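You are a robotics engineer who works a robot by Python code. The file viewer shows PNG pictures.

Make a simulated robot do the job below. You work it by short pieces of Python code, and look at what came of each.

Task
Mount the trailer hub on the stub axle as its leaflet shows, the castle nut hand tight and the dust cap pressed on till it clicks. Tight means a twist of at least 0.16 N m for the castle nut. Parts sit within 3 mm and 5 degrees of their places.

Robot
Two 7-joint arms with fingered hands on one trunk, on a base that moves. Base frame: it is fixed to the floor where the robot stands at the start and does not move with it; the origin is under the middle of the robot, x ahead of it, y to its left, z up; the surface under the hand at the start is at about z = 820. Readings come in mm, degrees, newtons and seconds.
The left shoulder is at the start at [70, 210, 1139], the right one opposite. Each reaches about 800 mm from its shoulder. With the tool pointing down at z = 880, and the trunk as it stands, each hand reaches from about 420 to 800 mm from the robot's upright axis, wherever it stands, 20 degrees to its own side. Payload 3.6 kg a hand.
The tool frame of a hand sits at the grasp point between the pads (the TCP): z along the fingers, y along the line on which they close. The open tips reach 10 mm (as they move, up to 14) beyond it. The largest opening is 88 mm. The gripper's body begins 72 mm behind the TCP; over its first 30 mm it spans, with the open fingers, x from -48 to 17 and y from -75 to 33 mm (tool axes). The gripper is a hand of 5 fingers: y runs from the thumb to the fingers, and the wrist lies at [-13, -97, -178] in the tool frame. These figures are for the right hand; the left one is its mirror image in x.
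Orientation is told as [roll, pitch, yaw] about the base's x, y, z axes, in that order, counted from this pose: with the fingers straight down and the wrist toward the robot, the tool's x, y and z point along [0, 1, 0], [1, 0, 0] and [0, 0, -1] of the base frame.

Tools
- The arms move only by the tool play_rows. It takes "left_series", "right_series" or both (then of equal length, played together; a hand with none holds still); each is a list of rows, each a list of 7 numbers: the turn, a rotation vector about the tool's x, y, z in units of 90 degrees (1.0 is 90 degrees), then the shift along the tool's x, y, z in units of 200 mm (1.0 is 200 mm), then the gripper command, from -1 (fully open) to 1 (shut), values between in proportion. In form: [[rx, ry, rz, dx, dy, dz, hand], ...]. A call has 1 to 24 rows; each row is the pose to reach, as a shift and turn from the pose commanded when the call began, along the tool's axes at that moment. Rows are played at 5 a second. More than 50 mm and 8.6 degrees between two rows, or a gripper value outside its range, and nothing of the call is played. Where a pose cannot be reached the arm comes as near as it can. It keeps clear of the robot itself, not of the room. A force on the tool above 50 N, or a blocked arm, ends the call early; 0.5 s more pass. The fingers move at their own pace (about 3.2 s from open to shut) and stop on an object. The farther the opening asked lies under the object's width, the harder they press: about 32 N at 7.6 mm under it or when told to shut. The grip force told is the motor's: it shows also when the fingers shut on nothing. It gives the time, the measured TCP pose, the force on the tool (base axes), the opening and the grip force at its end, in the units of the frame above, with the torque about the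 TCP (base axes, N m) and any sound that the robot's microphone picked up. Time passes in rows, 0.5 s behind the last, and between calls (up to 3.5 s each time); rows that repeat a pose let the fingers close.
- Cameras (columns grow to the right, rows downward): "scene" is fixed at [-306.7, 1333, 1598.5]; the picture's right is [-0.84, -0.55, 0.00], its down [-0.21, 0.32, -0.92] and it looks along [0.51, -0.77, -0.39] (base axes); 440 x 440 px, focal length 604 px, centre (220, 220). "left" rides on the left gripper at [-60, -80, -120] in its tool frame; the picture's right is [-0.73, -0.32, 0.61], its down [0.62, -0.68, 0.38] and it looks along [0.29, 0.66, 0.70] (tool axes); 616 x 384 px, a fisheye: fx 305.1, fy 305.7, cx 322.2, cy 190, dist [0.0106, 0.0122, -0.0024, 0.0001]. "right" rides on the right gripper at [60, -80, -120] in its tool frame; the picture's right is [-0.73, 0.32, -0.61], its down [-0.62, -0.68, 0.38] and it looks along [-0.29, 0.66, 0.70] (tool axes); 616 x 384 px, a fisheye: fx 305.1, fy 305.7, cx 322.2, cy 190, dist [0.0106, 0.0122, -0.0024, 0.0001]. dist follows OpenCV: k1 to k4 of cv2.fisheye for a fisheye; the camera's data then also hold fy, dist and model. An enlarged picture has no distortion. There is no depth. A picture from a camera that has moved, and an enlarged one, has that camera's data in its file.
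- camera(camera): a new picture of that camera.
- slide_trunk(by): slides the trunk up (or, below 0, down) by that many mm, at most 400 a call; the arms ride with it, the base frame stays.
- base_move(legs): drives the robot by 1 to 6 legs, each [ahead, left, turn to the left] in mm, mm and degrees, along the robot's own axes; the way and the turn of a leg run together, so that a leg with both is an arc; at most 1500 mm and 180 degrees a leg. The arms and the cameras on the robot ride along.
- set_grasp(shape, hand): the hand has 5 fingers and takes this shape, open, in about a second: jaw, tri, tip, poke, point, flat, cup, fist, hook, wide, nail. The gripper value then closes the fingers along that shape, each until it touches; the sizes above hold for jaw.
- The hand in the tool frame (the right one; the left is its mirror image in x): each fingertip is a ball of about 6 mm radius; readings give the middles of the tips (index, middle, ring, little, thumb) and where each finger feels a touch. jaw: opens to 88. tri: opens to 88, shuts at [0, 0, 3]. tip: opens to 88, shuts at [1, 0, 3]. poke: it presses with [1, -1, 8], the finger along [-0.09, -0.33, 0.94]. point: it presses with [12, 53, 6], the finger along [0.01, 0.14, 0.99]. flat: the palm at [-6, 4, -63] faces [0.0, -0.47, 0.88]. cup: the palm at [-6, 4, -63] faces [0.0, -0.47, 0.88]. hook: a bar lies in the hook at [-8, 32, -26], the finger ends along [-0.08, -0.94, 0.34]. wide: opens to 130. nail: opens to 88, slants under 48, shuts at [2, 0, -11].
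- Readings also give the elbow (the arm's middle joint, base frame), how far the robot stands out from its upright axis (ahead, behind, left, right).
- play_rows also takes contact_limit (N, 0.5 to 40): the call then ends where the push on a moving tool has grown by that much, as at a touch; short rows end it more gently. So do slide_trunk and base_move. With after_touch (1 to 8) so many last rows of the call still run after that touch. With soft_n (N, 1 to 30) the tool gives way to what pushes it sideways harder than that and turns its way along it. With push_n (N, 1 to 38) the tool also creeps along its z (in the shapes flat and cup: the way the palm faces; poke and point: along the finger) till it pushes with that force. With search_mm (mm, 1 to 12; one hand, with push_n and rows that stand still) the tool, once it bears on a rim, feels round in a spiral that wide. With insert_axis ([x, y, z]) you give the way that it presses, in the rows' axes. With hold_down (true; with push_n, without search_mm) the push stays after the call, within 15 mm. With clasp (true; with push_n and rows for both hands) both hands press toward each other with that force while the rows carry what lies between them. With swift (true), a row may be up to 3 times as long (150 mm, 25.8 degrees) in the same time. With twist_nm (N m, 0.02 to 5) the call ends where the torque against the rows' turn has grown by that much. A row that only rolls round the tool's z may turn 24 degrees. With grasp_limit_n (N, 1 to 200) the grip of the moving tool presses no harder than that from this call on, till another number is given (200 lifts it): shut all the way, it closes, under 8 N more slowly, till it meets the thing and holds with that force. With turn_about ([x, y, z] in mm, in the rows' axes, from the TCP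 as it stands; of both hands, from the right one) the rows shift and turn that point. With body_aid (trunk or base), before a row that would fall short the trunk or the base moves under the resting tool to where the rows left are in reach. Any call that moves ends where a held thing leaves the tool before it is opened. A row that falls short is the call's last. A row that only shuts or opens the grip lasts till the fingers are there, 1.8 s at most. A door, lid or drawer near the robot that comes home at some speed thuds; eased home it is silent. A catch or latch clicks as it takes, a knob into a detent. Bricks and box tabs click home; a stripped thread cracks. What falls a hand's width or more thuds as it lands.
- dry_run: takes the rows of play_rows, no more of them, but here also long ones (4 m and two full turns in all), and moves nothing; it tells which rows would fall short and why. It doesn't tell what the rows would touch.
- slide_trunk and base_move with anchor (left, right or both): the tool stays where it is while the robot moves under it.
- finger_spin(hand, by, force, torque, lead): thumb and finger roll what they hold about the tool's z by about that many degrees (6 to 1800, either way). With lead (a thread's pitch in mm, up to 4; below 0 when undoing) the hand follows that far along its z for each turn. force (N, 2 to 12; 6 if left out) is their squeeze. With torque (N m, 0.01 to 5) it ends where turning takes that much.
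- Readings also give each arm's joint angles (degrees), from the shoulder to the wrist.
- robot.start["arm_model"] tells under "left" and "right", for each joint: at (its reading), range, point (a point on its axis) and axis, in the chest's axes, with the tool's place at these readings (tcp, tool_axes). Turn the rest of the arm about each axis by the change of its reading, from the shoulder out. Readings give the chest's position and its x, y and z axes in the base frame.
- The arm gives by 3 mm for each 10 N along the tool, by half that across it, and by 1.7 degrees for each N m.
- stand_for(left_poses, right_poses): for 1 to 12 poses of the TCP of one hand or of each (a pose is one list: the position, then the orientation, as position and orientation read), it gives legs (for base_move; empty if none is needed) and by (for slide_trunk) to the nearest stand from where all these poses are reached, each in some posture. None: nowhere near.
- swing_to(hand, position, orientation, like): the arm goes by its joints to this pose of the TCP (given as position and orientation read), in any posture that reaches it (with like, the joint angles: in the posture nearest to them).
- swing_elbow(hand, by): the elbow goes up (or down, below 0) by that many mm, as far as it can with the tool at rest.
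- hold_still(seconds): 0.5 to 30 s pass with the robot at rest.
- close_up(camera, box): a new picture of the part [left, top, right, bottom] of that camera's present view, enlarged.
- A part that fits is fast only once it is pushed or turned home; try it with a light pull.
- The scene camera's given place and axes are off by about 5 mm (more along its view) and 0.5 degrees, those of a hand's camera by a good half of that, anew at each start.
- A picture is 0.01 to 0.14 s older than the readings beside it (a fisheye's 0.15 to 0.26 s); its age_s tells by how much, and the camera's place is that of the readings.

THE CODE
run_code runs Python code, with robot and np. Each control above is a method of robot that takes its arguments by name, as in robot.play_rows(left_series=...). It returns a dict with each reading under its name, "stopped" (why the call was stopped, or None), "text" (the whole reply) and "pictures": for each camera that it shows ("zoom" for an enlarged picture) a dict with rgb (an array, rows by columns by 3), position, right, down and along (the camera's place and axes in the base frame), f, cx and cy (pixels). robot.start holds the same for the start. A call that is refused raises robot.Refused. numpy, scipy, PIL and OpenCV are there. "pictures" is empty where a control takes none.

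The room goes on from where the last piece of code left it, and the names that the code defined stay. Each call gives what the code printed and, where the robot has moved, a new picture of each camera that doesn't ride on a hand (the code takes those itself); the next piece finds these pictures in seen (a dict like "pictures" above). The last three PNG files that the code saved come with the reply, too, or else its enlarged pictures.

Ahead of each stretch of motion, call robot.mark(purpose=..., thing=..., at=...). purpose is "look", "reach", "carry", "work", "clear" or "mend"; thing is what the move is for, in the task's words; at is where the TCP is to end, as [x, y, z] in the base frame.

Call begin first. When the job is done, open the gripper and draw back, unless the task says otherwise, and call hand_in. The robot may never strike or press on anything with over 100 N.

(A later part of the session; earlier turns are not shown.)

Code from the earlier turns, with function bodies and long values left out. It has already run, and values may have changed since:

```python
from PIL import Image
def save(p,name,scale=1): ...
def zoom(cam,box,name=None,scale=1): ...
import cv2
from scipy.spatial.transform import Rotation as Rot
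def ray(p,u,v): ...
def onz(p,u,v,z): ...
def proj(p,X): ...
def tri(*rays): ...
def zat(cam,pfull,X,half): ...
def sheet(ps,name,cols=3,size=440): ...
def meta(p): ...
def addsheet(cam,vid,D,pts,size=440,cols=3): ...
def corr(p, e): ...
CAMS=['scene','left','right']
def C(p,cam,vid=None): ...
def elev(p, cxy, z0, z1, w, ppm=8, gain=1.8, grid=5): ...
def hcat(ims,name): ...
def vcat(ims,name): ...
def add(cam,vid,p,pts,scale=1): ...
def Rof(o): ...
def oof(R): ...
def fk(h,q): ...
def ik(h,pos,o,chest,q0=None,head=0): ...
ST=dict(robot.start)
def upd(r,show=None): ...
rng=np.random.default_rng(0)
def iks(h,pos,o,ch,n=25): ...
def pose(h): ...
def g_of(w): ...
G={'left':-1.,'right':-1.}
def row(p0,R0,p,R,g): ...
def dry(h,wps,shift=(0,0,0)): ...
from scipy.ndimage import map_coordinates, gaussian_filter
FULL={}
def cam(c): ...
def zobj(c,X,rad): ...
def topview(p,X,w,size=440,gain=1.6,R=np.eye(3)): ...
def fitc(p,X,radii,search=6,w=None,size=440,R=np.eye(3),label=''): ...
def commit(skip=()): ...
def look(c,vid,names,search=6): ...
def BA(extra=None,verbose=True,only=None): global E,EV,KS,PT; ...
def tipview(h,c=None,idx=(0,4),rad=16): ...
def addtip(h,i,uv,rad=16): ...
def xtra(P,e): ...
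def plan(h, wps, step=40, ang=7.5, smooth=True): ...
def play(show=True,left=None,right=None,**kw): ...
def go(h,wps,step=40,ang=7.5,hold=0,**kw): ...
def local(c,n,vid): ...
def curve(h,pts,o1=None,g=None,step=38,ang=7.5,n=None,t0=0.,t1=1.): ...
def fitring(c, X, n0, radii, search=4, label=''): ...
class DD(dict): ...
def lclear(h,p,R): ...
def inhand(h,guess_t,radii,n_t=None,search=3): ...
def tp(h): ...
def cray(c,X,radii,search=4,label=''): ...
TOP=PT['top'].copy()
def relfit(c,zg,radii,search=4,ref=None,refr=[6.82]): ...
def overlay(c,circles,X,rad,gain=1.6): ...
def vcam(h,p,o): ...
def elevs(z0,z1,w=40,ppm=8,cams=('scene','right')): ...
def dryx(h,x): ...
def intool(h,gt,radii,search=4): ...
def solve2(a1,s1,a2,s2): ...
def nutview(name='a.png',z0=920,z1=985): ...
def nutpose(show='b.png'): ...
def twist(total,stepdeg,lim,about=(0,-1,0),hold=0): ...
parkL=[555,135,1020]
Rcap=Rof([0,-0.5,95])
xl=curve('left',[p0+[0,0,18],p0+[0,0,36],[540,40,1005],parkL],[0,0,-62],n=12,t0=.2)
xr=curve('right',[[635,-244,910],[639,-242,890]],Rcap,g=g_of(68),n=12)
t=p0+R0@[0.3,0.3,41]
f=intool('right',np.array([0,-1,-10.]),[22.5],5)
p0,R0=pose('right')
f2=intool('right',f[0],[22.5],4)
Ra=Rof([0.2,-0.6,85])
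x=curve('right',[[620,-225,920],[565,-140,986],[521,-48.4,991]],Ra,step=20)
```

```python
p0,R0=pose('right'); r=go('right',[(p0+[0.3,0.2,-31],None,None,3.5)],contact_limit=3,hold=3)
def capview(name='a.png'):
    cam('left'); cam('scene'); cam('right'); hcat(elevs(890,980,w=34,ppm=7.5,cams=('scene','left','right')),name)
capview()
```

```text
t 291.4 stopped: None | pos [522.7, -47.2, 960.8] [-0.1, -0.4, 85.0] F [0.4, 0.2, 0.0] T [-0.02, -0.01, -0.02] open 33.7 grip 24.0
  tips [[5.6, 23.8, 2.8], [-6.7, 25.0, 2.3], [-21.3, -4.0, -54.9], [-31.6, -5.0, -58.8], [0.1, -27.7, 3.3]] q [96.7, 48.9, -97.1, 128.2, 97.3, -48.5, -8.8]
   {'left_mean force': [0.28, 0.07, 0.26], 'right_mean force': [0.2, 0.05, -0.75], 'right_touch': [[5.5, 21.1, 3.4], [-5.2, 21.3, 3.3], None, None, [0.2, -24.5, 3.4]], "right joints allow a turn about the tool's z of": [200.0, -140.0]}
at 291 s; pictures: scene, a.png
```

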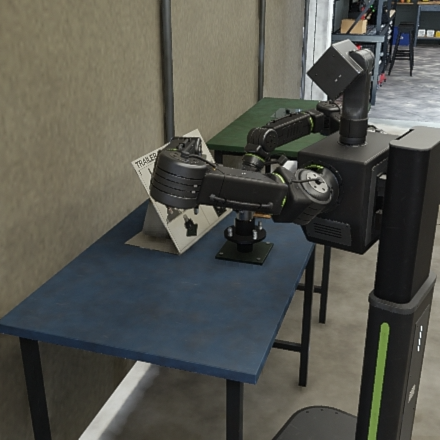

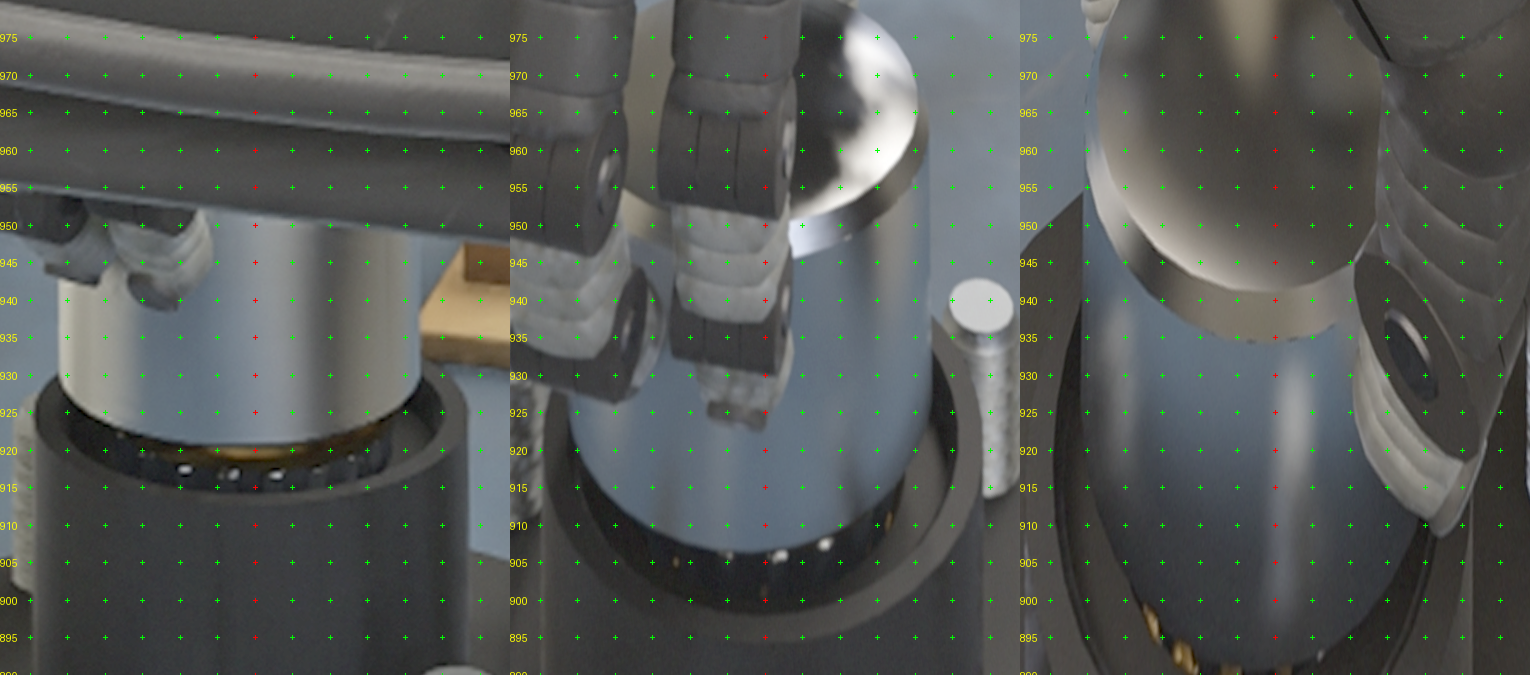

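```python
p0,R0=pose('right'); d=np.array([-1.9,0.65,0])
r=go('right',[(p0+d+[0,0,-1.5],None,None,1.3),(p0+d+[0,0,-12],None,None,0.8)],contact_limit=5,hold=2)
capview()
```

```text
t 293.4 stopped: stopped in row 8 (right hand): the force on the tool changed by as much as was asked; the commanded pose now lies on the row's line, as far along as the tool got | pos [519.6, -46.1, 957.4] [0.0, -0.3, 85.0] F [-1.1, -0.6, 1.0] T [-0.04, 0.01, -0.01] open 33.2 grip 24.3
  tips [[7.3, 23.9, 4.3], [-6.5, 24.4, 2.7], [-21.3, -4.0, -54.9], [-31.6, -5.0, -58.8], [0.1, -27.7, 3.3]] q [96.4, 48.7, -97.3, 128.7, 96.3, -48.3, -7.9]
   {'right_touch': [[6.1, 20.7, 4.2], [-5.9, 22.1, 3.0], None, None, [0.4, -25.7, 3.2]], "right joints allow a turn about the tool's z of": [190.0, -140.0], 'stopped in row 8 (right hand)': "the force on the tool changed by as much as was asked; the commanded pose now lies on the row's line, as far along as the tool got"}
at 293 s; pictures: scene, a.png
```

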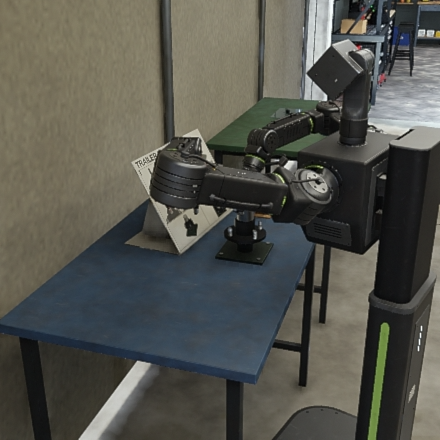

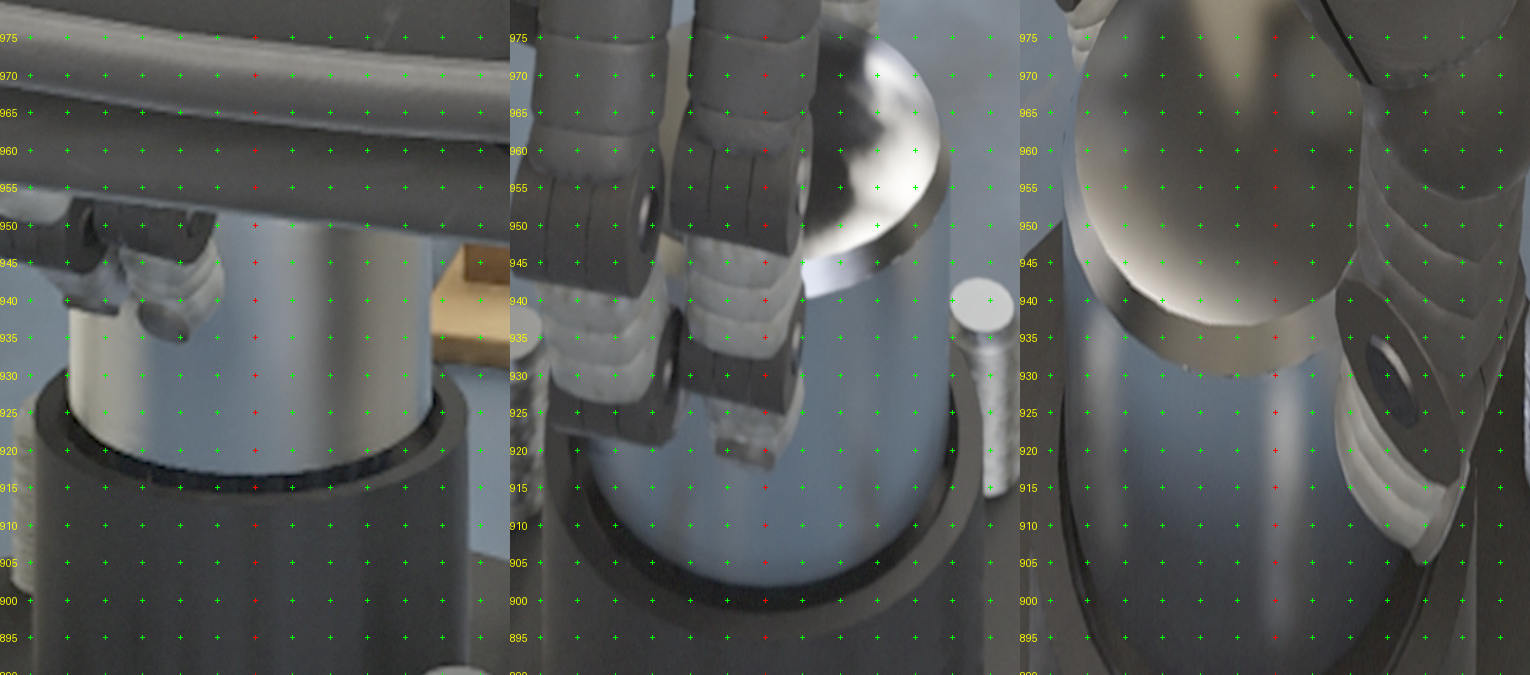

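```python
p0,R0=pose('right'); robot.mark(purpose='work',thing='dust cap',at=[float(x) for x in p0-[0,0,6]])
r=go('right',[(p0+[0.4,-0.4,-1],None,None,1),(p0+[0.4,-0.4,-17],None,None,0.9)],contact_limit=30,hold=2,grasp_limit_n=32); print(r.get('heard'))
capview()
```

```text
t 298.1 stopped: None | pos [519.1, -44.4, 948.4] [-0.2, -0.3, 84.9] F [-0.6, 3.1, 20.0] T [-0.21, 0.02, -0.04] open 32.6 grip 31.6
  tips [[7.2, 25.3, 3.3], [-8.7, 25.2, 3.1], [-21.3, -4.0, -54.9], [-31.6, -5.0, -58.8], [-0.2, -26.9, 1.7]] q [94.9, 48.5, -97.8, 128.3, 94.8, -47.5, -8.0]
   {'left_mean force': [0.18, 0.45, 0.47], 'right_mean force': [0.11, 2.66, 20.1], 'right_touch': [[6.6, 21.3, 2.7], [-6.9, 22.2, 3.6], None, None, [-0.8, -24.2, 2.7]], "right joints allow a turn about the tool's z of": [190.0, -150.0]}
None
at 298 s; pictures: scene, a.png
```

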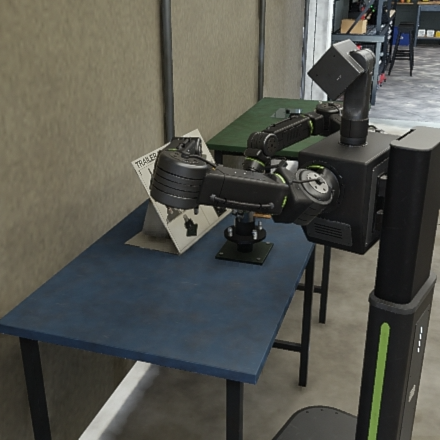

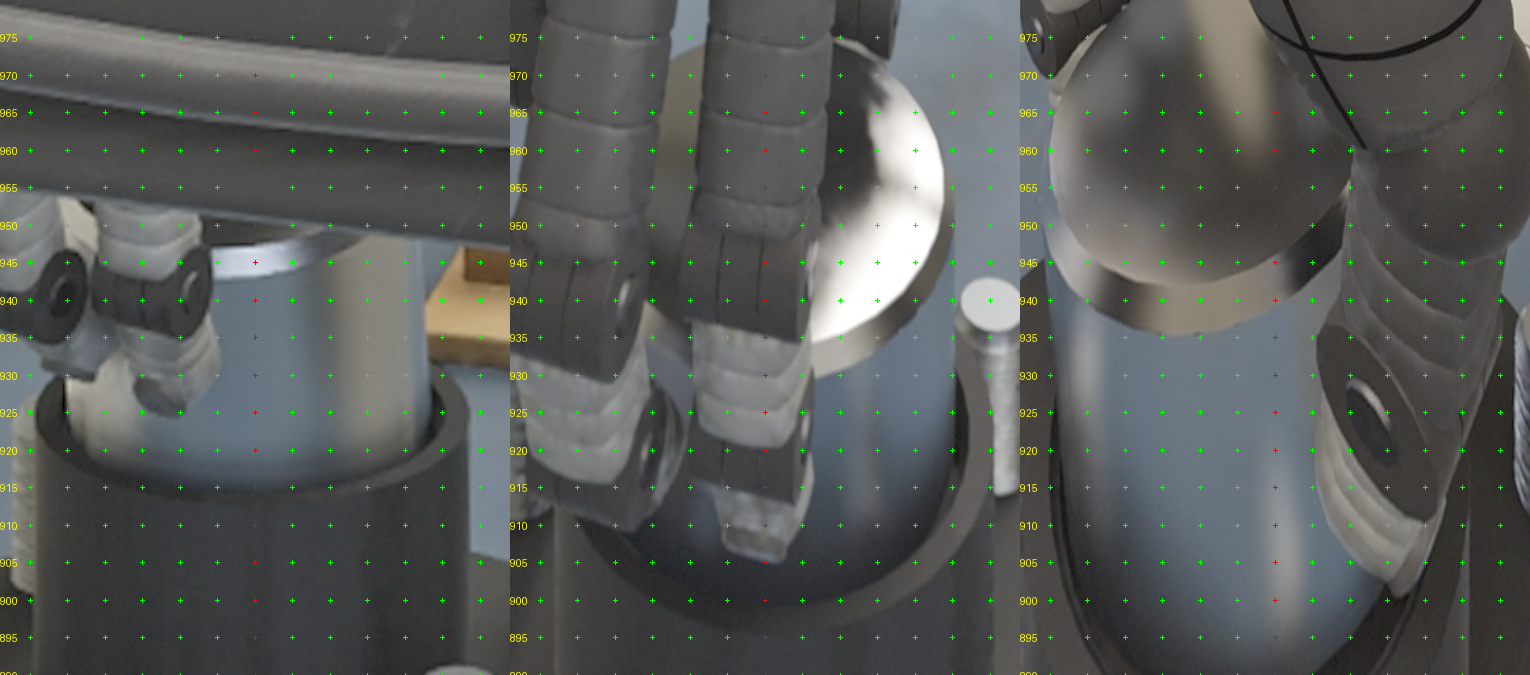

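```python
def capfit(n0=(0,0,1),z=961,dy=0,name='b.png'):
    a=fitring('right',np.array([521,-46+dy,z+2.]),n0,[22.5],6); b=fitring('left',np.array([522,-49+dy,z+0.]),n0,[22.5],6); h=fitring('left',np.array([522,-49,925.]),[0,0,1],[29,25.3],4,'hub')
    sheet([a[2],b[2],h[2]],name,size=500); return a,b,h
capfit((0,.1,1),961,4)
elev(C(zobj('scene',TOP+[0,0,-15],36),'scene'),TOP[:2],905,965,34,ppm=14).save('a.png')
```

```text
right centre [522.73 -35.55 957.36] tilt x,y deg [-2.   6.3]
 left centre [519.63 -39.64 964.64] tilt x,y deg [-1.1  7.7]
hub left centre [520.69 -49.8  924.35] tilt x,y deg [ 1.4 -1.1]
at 298 s; pictures: b.png, a.png
```

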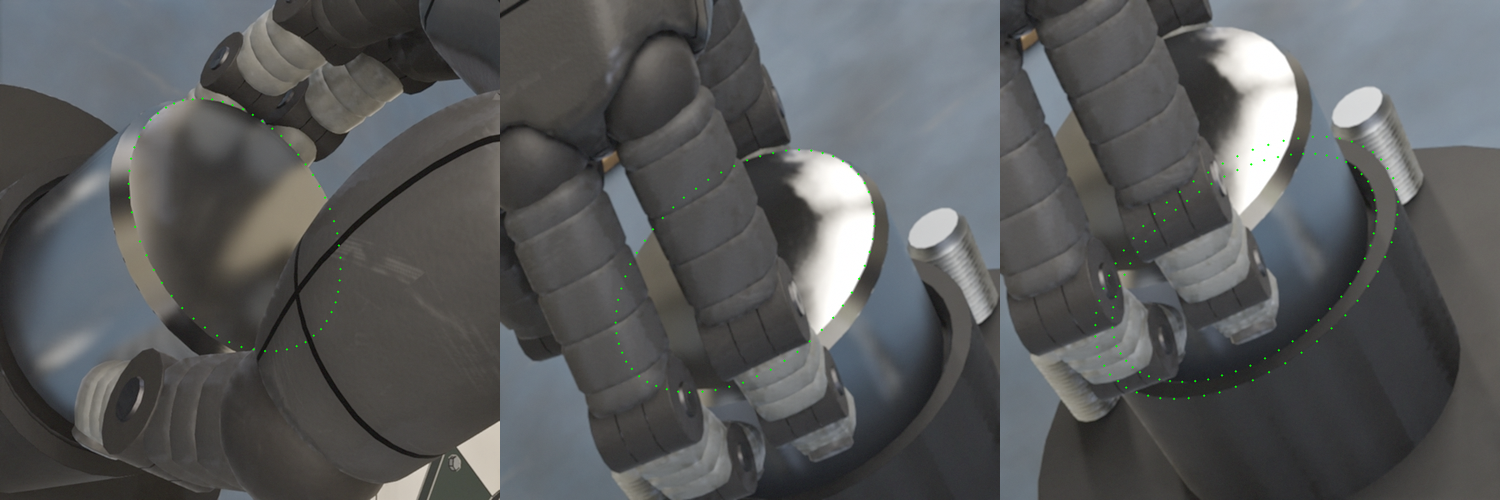

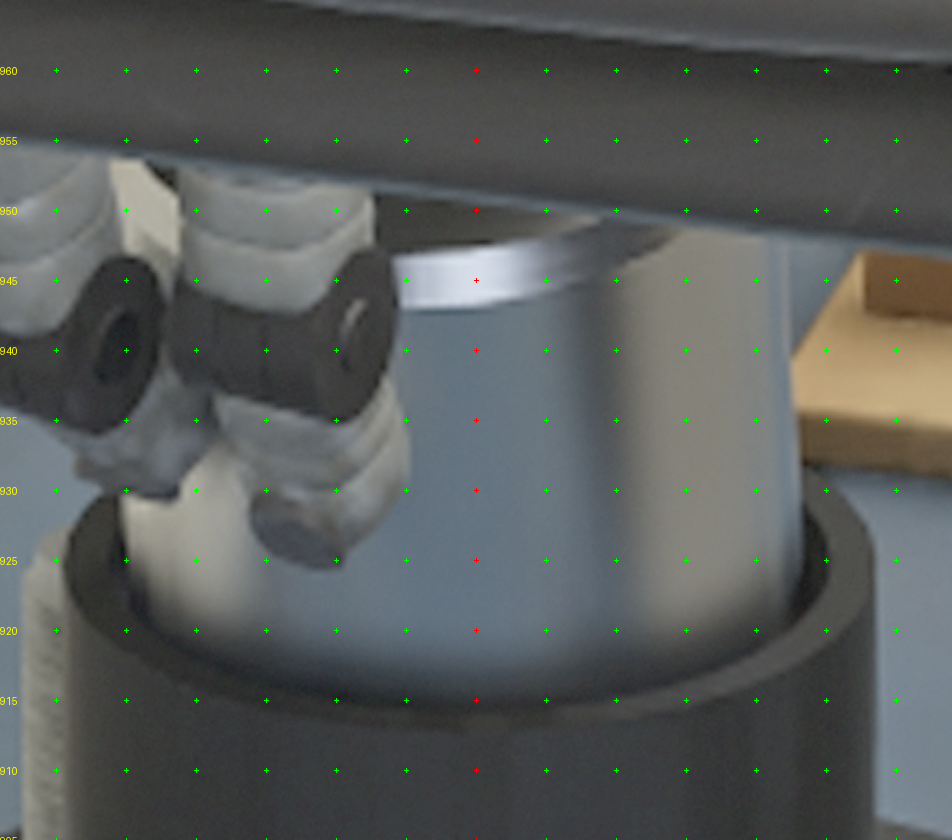

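```python
p0,R0=pose('right'); robot.mark(purpose='mend',thing='dust cap',at=[float(x) for x in p0+[0,-3,6]])
r=go('right',[(p0+[0,-0.3,10],None,None,2.5),(p0+[0.2,-1.5,14],None,None,1.5)],hold=3); print(r.get('heard'))
capview(); capfit((0,.05,1),963,2);
```

```text
t 300.3 stopped: None | pos [521.6, -48.8, 954.1] [0.2, -0.6, 85.0] F [-0.2, -0.4, -1.2] T [0.04, 0.0, 0.03] open 31.8 grip 32.1
  tips [[7.2, 23.7, 3.1], [-8.5, 24.0, 3.2], [-21.3, -4.0, -54.9], [-31.6, -5.0, -58.8], [0.9, -27.7, 2.2]] q [95.3, 49.3, -97.0, 128.6, 96.2, -48.2, -8.7]
   {'left_mean force': [-0.01, 0.05, -0.22], 'right_mean force': [-0.27, 0.48, -1.29], 'right_touch': [[6.0, 22.3, 2.4], [-7.3, 22.0, 1.5], None, None, [1.3, -25.2, 2.6]], "right joints allow a turn about the tool's z of": [190.0, -150.0]}
None
 right centre [517.86 -46.58 967.35] tilt x,y deg [-3.1  3. ]
 left centre [521.3  -46.72 966.17] tilt x,y deg [0.1 5.8]
hub left centre [521.13 -48.99 924.48] tilt x,y deg [ 1.2 -1.4]
at 300 s; pictures: scene, a.png, b.png
```

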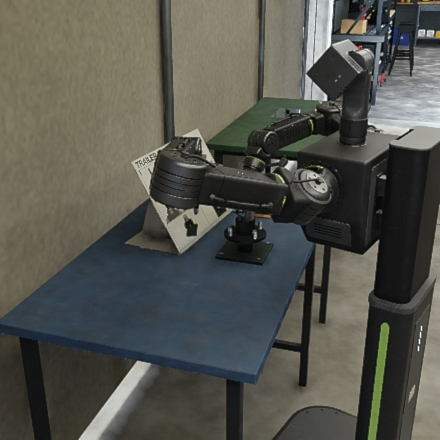

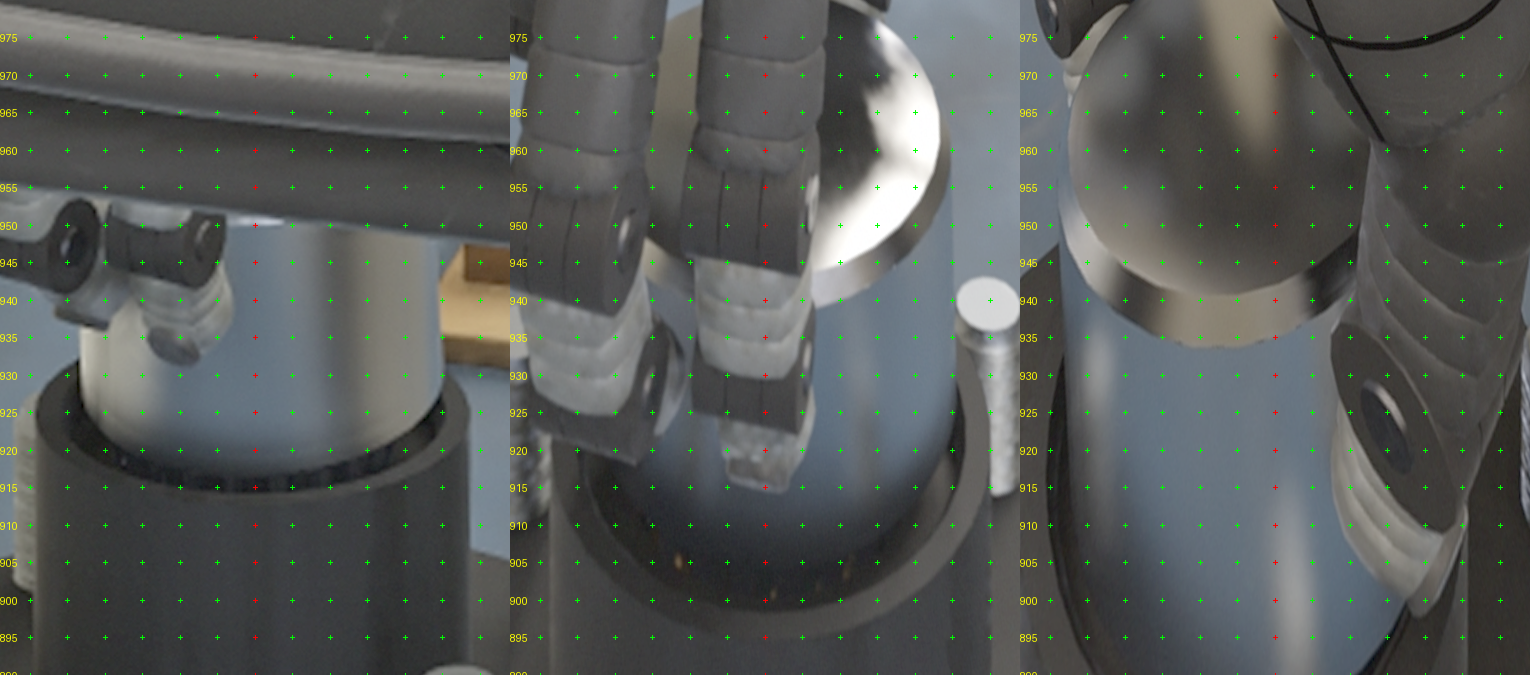

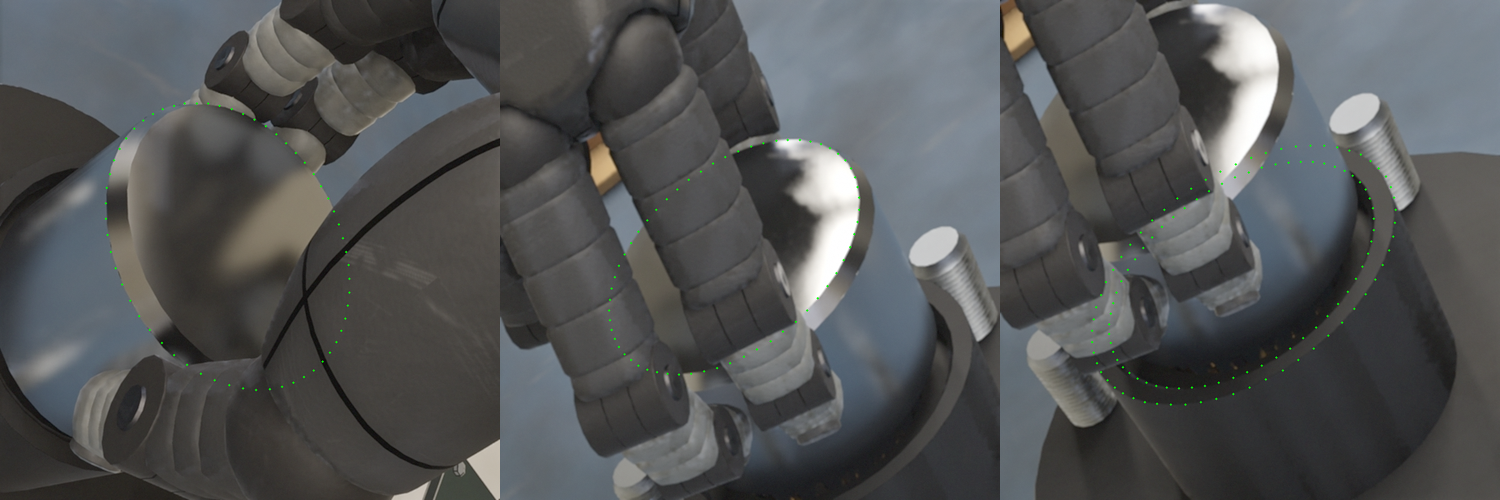

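```python
def capfit2(c,X0,n0,H=37.5):
    p=C(zobj(c,np.array(X0)-[0,0,15],42),c); f=gaussian_filter(255*(p['rgb']/255.)**(1/1.8),(1.2,1.2,0)); gy,gx=np.gradient(f,axis=(0,1)); th=np.linspace(0,2*np.pi,160,endpoint=False)
    def curves(x):
        n=np.array([x[3]*.02,x[4]*.02,1]); n/=np.linalg.norm(n); X=x[:3]; d=p['position']-X; u=d-n*(d@n); D=np.linalg.norm(u); u/=D; v=np.cross(n,u); a=np.arccos(24.15/D); t=np.linspace(-a,a,70)
        cs=[X+22.5*(np.outer(np.cos(th),u)+np.outer(np.sin(th),v))]+[X-n*h+24.15*(np.outer(np.cos(t),u)+np.outer(np.sin(t),v)) for h in(x[5],x[6])]
        cs+=[X-np.outer(np.linspace(4,H-1,40),n)+24.15*(np.cos(a)*u+s*np.sin(a)*v) for s in(1,-1)]
        return [proj(p,k) for k in cs]
    def sc(x):
        t=0
        for uv in curves(x):
            tg=np.gradient(uv,axis=0); tg/=np.linalg.norm(tg,axis=1)[:,None]; cc=[uv[:,1]-.5,uv[:,0]-.5]
            t+=np.sum(sum((map_coordinates(gx[...,k],cc,order=1)*tg[:,1]-map_coordinates(gy[...,k],cc,order=1)*tg[:,0])**2 for k in range(3))**.25)
        return -t
    from scipy.optimize import minimize
    b=np.r_[X0,np.array(n0[:2])/.02,3,H]
    os_=sorted((minimize(sc,x0,method='Nelder-Mead',options=dict(initial_simplex=x0+np.r_[np.zeros((1,7)),.6*np.eye(7)],xatol=.01,maxfev=700)) for x0 in [b+rng.normal(size=7)*[1.3,1.3,1.3,.8,.8,.1,.3] for i in range(14)]),key=lambda o:o.fun)
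    x=os_[0].x; im=(255*(p['rgb']/255.)**(1/1.8)).astype(np.uint8).copy()
    for uv in curves(x):
        for u,v in uv[::2]: cv2.circle(im,(int(u),int(v)),1,(0,255,0),-1)
    for o in os_[:2]: print(c,'top',o.x[:3].round(1),'tilt',np.degrees(o.x[3:5]*.02).round(1),'h',o.x[5:].round(1),round(o.fun))
    return x,im
pc,Rc=tp('right'); xa,ia=capfit2('right',pc+Rc@[0,2.5,-14.5],[-.01,.07]); xb,ib=capfit2('left',[521,-47.5,966],[-.01,.07]); sheet([ia,ib],'a.png',cols=2,size=700)
```

```text
right top [520.8 -43.8 965.6] tilt [-0.1  6. ] h [ 2.9 37.6] -954
right top [520.8 -43.8 965.6] tilt [-0.1  6. ] h [ 3.  37.6] -954
left top [521.4 -47.5 965.5] tilt [0.  6.1] h [ 2.7 36.9] -1004
left top [521.4 -47.6 965.4] tilt [-0.  6.] h [ 2.7 37. ] -1003
at 300 s; pictures: a.png
```

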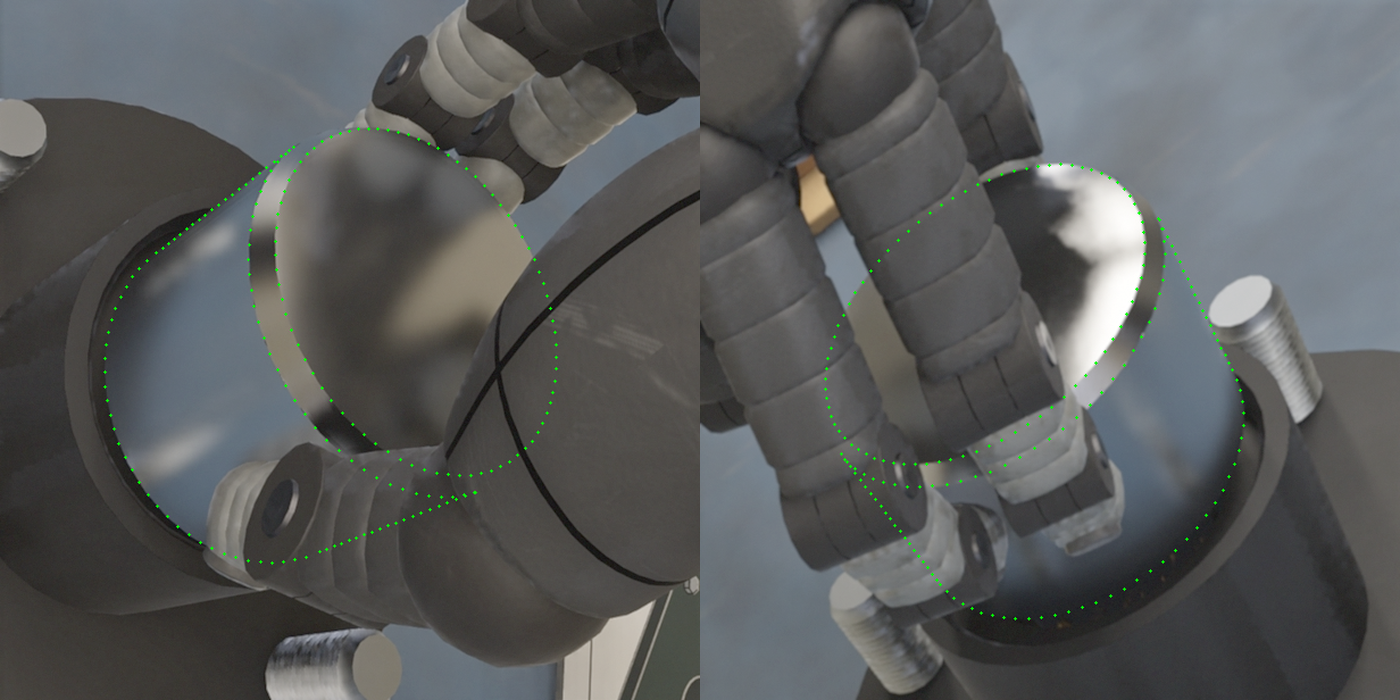

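```python
p0,R0=pose('right'); n=np.r_[xa[3:5]*.02,1]; n/=np.linalg.norm(n); B=p0+(xa[:3]-n*37.5-pc); Q=Rot.align_vectors([[0,0,1]],[n])[0].as_matrix()
t=B+[0.35,1.4,1.0]+Q@(p0-B)
r=go('right',[(t,Q@R0)],ang=1.5,hold=4,contact_limit=5)
capview(); pc,Rc=tp('right'); xa,ia=capfit2('right',pc+Rc@[0,2.5,-12.5],[0,0]); xb,ib=capfit2('left',[521.5,-49.5,967],[0,0]); sheet([ia,ib],'b.png',cols=2,size=600)
```

```text
t 302.4 stopped: None | pos [522.0, -50.4, 957.0] [0.8, -6.1, 84.9] F [0.4, -1.2, -1.1] T [-0.04, -0.03, -0.01] open 30.9 grip 31.7
  tips [[8.7, 23.7, 2.6], [-8.5, 24.0, 3.2], [-21.3, -4.0, -54.9], [-31.6, -5.0, -58.8], [-0.2, -27.8, 2.3]] q [92.2, 52.9, -95.5, 129.0, 98.8, -44.1, -13.8]
   {'left_mean force': [-0.25, -0.04, 0.02], 'right_mean force': [-0.15, 0.13, -0.46], 'right_touch': [[7.9, 21.2, 3.3], [-8.3, 22.6, 2.8], None, None, [-0.7, -24.5, 2.5]], "right joints allow a turn about the tool's z of": [50.0, -150.0]}
right top [522.8 -45.8 967.9] tilt [-0.1  0.3] h [ 2.9 37.9] -962
right top [522.4 -46.5 968.7] tilt [-0.1  0.7] h [ 2.9 37.1] -954
left top [522.3 -52.  966.1] tilt [0. 1.] h [ 2.9 37.5] -1078
left top [522.4 -52.2 966. ] tilt [0. 1.] h [ 2.9 37.6] -1078
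at 302 s; pictures: scene, a.png, b.png
```

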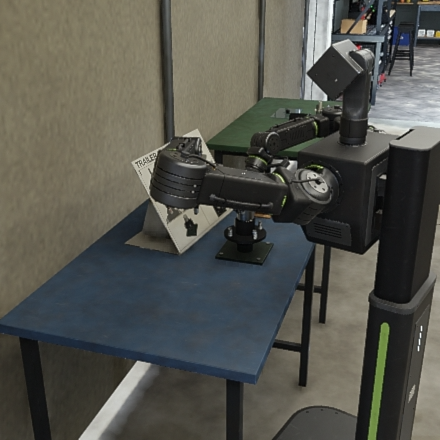

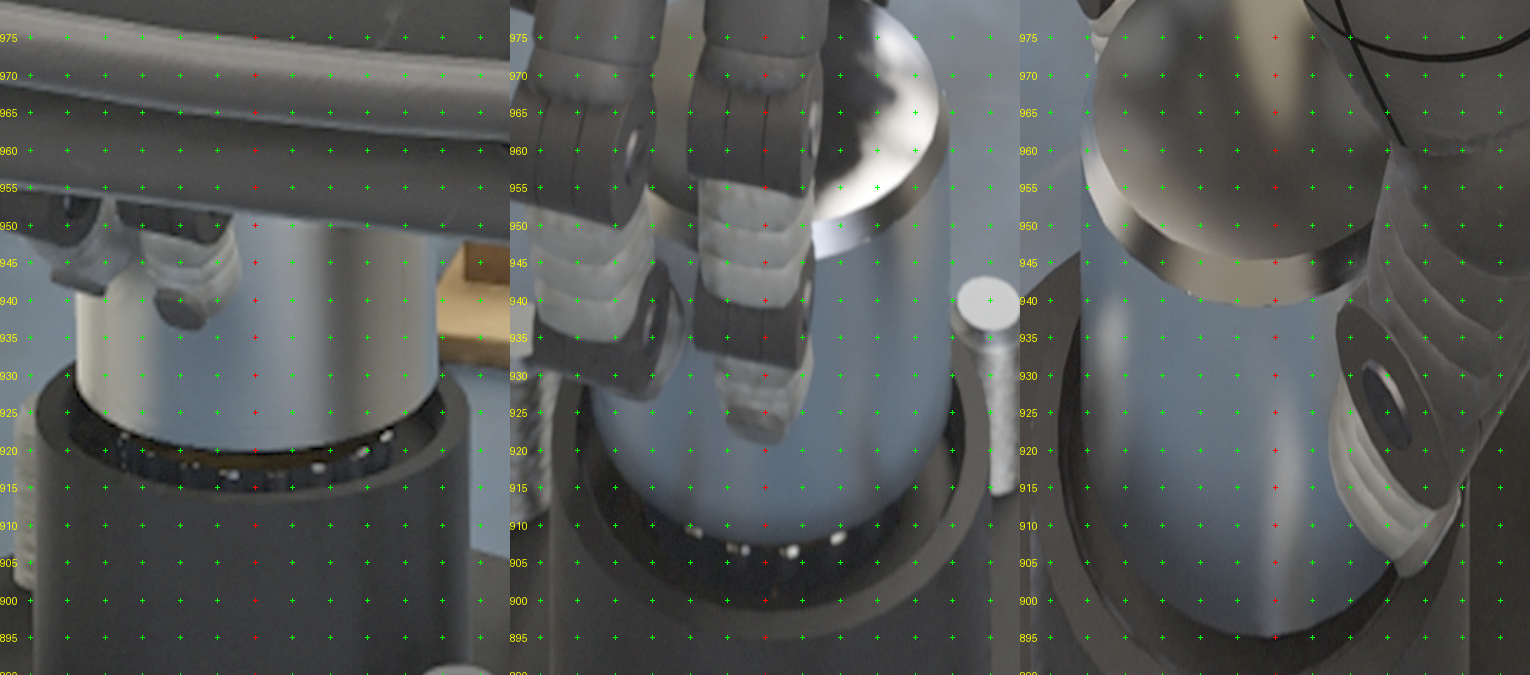

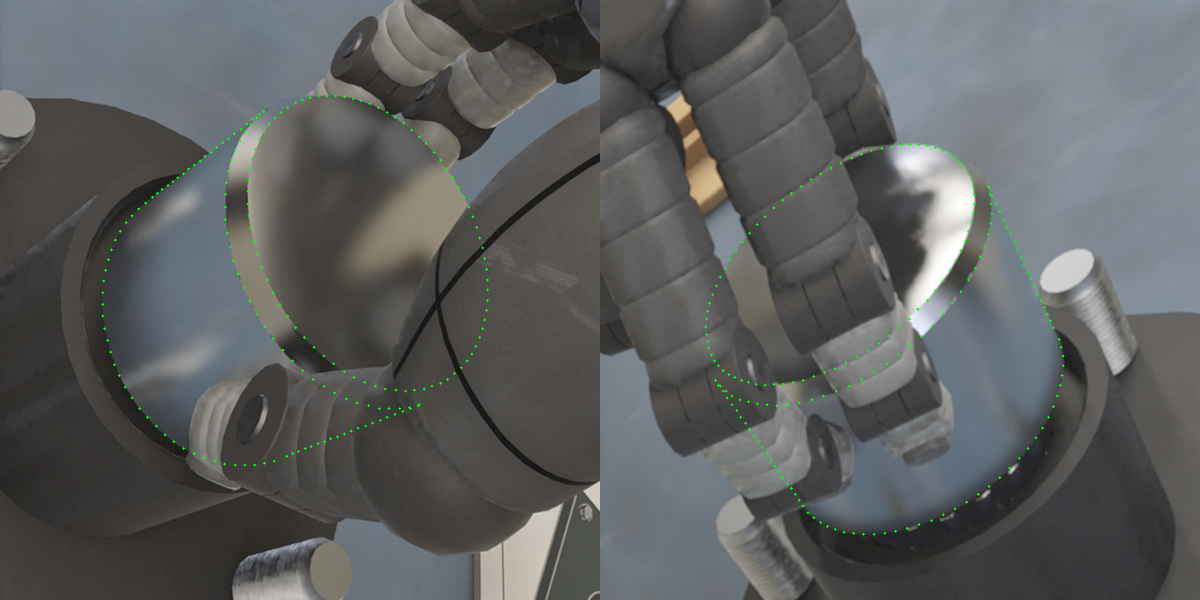

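```python
p0,R0=pose('right'); d=np.array([-0.1,1.1,0]); robot.mark(purpose='carry',thing='dust cap',at=[float(x) for x in p0+d-[0,0,8]])
r=go('right',[(p0+d+[0,0,-0.7],None,None,0.7),(p0+d+[0,0,-11],None,None,0.6)],contact_limit=4,hold=2); print(r.get('heard'))
capview(); pc,Rc=tp('right'); xa,ia=capfit2('right',pc+Rc@[0,2.5,-12.5],[0,0]); xb,ib=capfit2('left',[522,-51,963],[0,0]); sheet([ia,ib],'b.png',cols=2,size=600)
```

```text
t 306.2 stopped: stopped in row 16 (right hand): the force on the tool changed by as much as was asked; the commanded pose now lies on the row's line, as far along as the tool got | pos [521.6, -49.0, 948.3] [0.9, -6.1, 84.9] F [-0.8, 1.2, 1.1] T [0.06, -0.01, 0.02] open 31.1 grip 31.9
  tips [[8.7, 23.7, 2.6], [-8.5, 24.0, 3.2], [-21.3, -4.0, -54.9], [-31.6, -5.0, -58.8], [-0.2, -27.8, 2.3]] q [91.3, 52.7, -95.9, 128.9, 97.6, -43.4, -13.7]
   {'right_touch': [[6.5, 21.7, 2.8], [-8.0, 21.7, 3.7], None, None, [-0.3, -24.9, 3.6]], "right joints allow a turn about the tool's z of": [60.0, -160.0], 'stopped in row 16 (right hand)': "the force on the tool changed by as much as was asked; the commanded pose now lies on the row's line, as far along as the tool got"}
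None
right top [521.8 -46.  959.6] tilt [-0.  -0.4] h [ 3.  38.3] -973
right top [522.1 -45.6 959.1] tilt [-0.1 -0.6] h [ 3.  38.7] -968
left top [521.9 -49.  960.1] tilt [0.5 0.3] h [ 2.8 36.7] -1020
left top [523.1 -47.  962.7] tilt [ 3.7 -1.1] h [ 1.9 37.6] -840
at 306 s; pictures: scene, a.png, b.png
```

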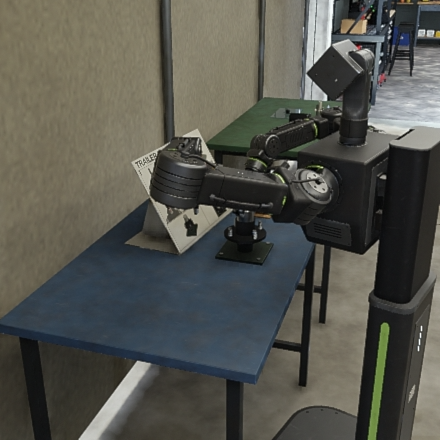

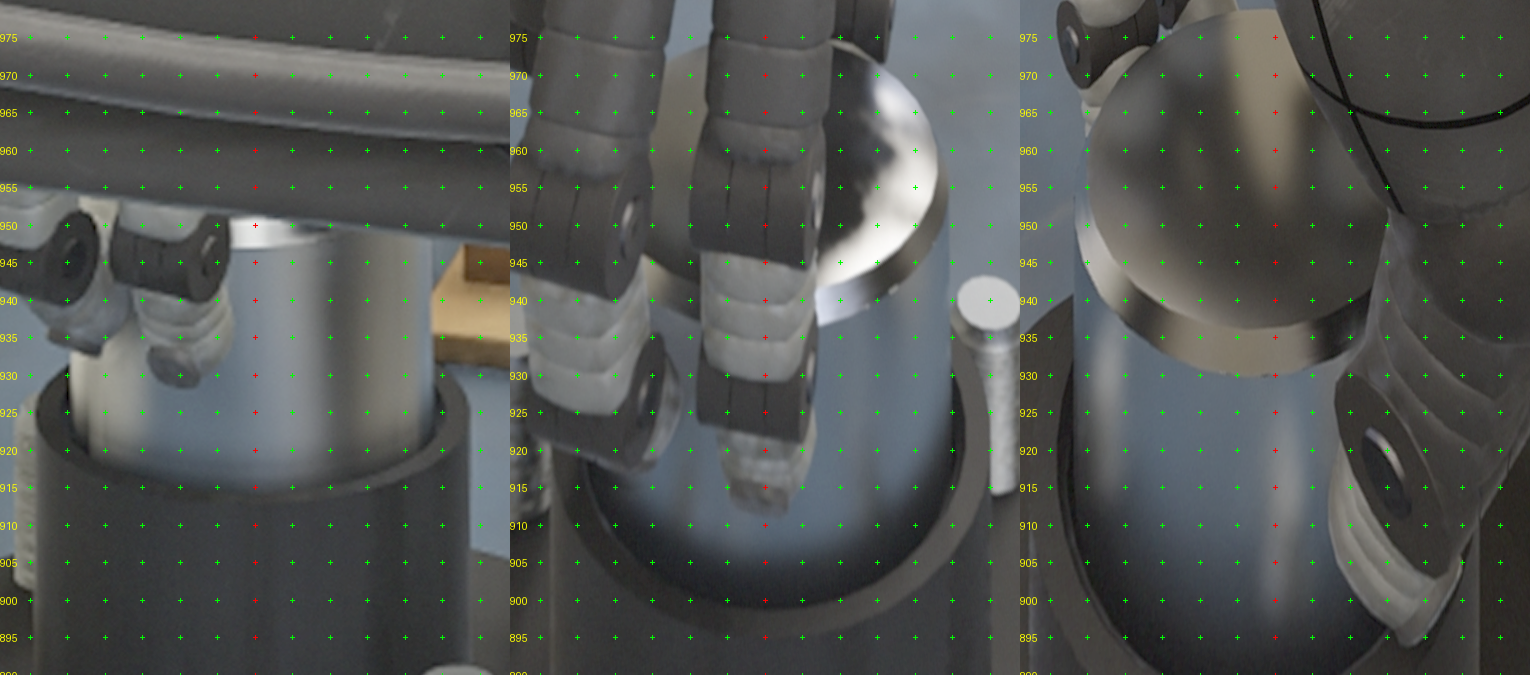

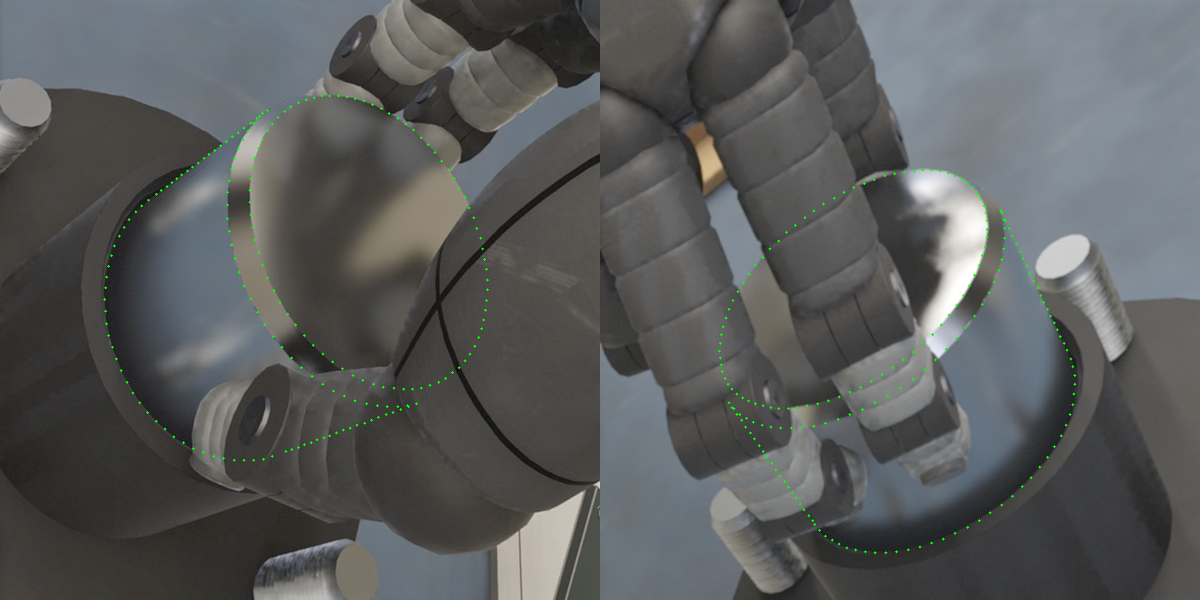

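```python
p0,R0=pose('right'); robot.mark(purpose='work',thing='dust cap',at=[float(x) for x in p0-[0,0,3]])
r=go('right',[(p0+[0,0,-13],None,None,0.9)],contact_limit=30,hold=1); print(r.get('heard'))
capview(); pc,Rc=tp('right'); xa,ia=capfit2('right',pc+Rc@[0,2.5,-14.5],[0,0]); xb,ib=capfit2('left',[522,-49.5,959],[0,0]); sheet([ia,ib],'b.png',cols=2,size=600)
```

```text
t 309.6 stopped: None | pos [520.3, -47.1, 943.9] [0.5, -6.4, 85.0] F [-0.4, -2.0, 21.7] T [-0.11, 0.04, 0.0] open 31.5 grip 32.3
  tips [[8.7, 23.7, 2.6], [-8.5, 24.0, 3.2], [-21.3, -4.0, -54.9], [-31.6, -5.0, -58.8], [-0.2, -27.8, 2.3]] q [90.4, 52.5, -96.2, 128.6, 96.4, -42.8, -13.7]
   {'right_touch': [[6.3, 20.9, 2.8], [-8.7, 21.3, 2.1], None, None, [-0.1, -24.8, 3.3]], "right joints allow a turn about the tool's z of": [200.0, -160.0], 'heard': 'snap'}
snap
right top [522.4 -45.1 956.9] tilt [-0.3 -0.9] h [ 3. 37.] -966
right top [522.9 -44.2 956. ] tilt [-0.5 -1.3] h [ 3. 38.] -943
left top [522.1 -49.2 959.4] tilt [-0.  -0.3] h [ 2.8 34.9] -996
left top [521.8 -47.3 961. ] tilt [-0.1 -0.8] h [ 2.8 34.5] -982
at 310 s; pictures: scene, a.png, b.png
```

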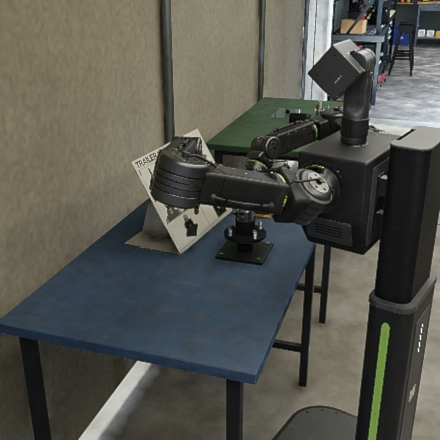

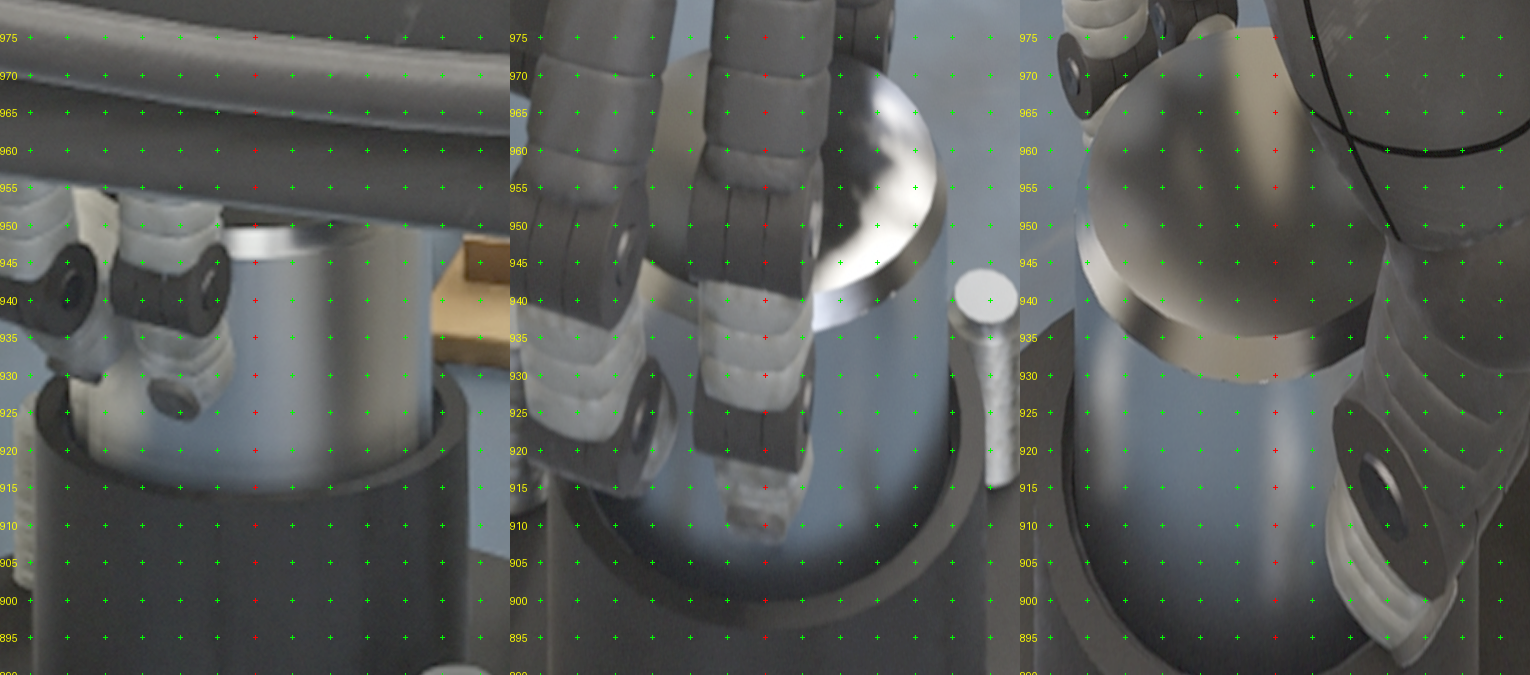

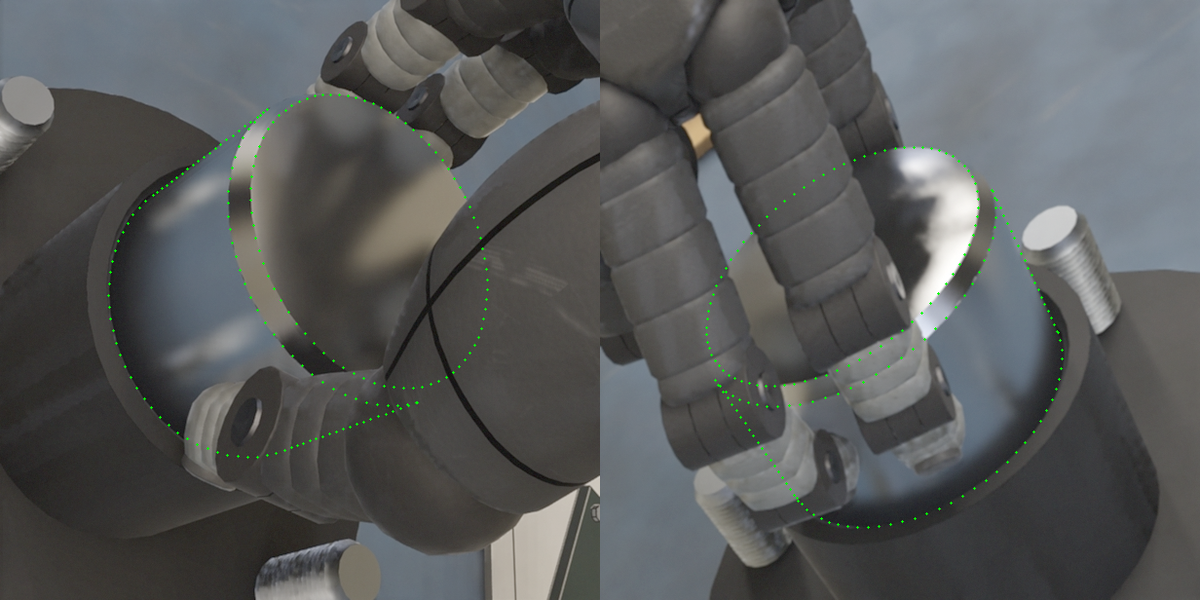

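```python
p0,R0=pose('right'); robot.mark(purpose='work',thing='dust cap',at=[float(x) for x in p0+[0,0,3]])
r=go('right',[(p0+[0,0,9.5],None,None,2)],hold=2); F=ST['right_mean force'][2]
p0,R0=pose('right'); dz=float(np.clip((F+4)/1.9,0.5,5)); r=go('right',[(p0+[0,0,dz],None,None,0.7)],hold=3,contact_limit=float(np.clip(F+6,2,12))); print(r.get('heard'))
capview()
```

```text
t 311.1 stopped: None | pos [521.1, -48.9, 946.3] [0.7, -6.2, 85.0] F [-1.6, 1.3, 0.6] T [-0.07, 0.0, 0.0] open 31.3 grip 31.7
  tips [[8.7, 23.7, 2.6], [-8.5, 24.0, 3.2], [-21.3, -4.0, -54.9], [-31.6, -5.0, -58.8], [0.7, -27.9, 2.3]] q [90.6, 52.6, -95.8, 128.8, 96.9, -43.3, -13.6]
   {'left_mean force': [-0.53, 0.15, 0.18], 'right_mean force': [-0.92, 0.82, 1.47], 'right_touch': [[7.3, 21.0, 2.5], [-8.7, 20.6, 3.2], None, None, [-0.3, -25.0, 3.1]], "right joints allow a turn about the tool's z of": [60.0, -160.0]}
t 312.9 stopped: None | pos [522.2, -48.6, 946.0] [0.7, -6.2, 85.0] F [-1.2, 0.9, -8.8] T [-0.03, 0.01, -0.02] open 31.3 grip 32.4
  tips [[8.7, 23.7, 2.6], [-8.5, 24.0, 3.2], [-21.3, -4.0, -54.9], [-31.6, -5.0, -58.8], [0.7, -27.9, 2.3]] q [90.6, 52.6, -95.7, 128.9, 97.0, -43.4, -13.6]
   {'left_mean force': [-0.17, -0.25, 0.1], 'right_mean force': [-1.31, 0.52, -7.42], 'right_touch': [[7.0, 21.5, 3.5], [-8.3, 21.4, 3.4], None, None, [0.3, -24.7, 3.2]], "right joints allow a turn about the tool's z of": [60.0, -160.0]}
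None
at 313 s; pictures: scene, a.png
```

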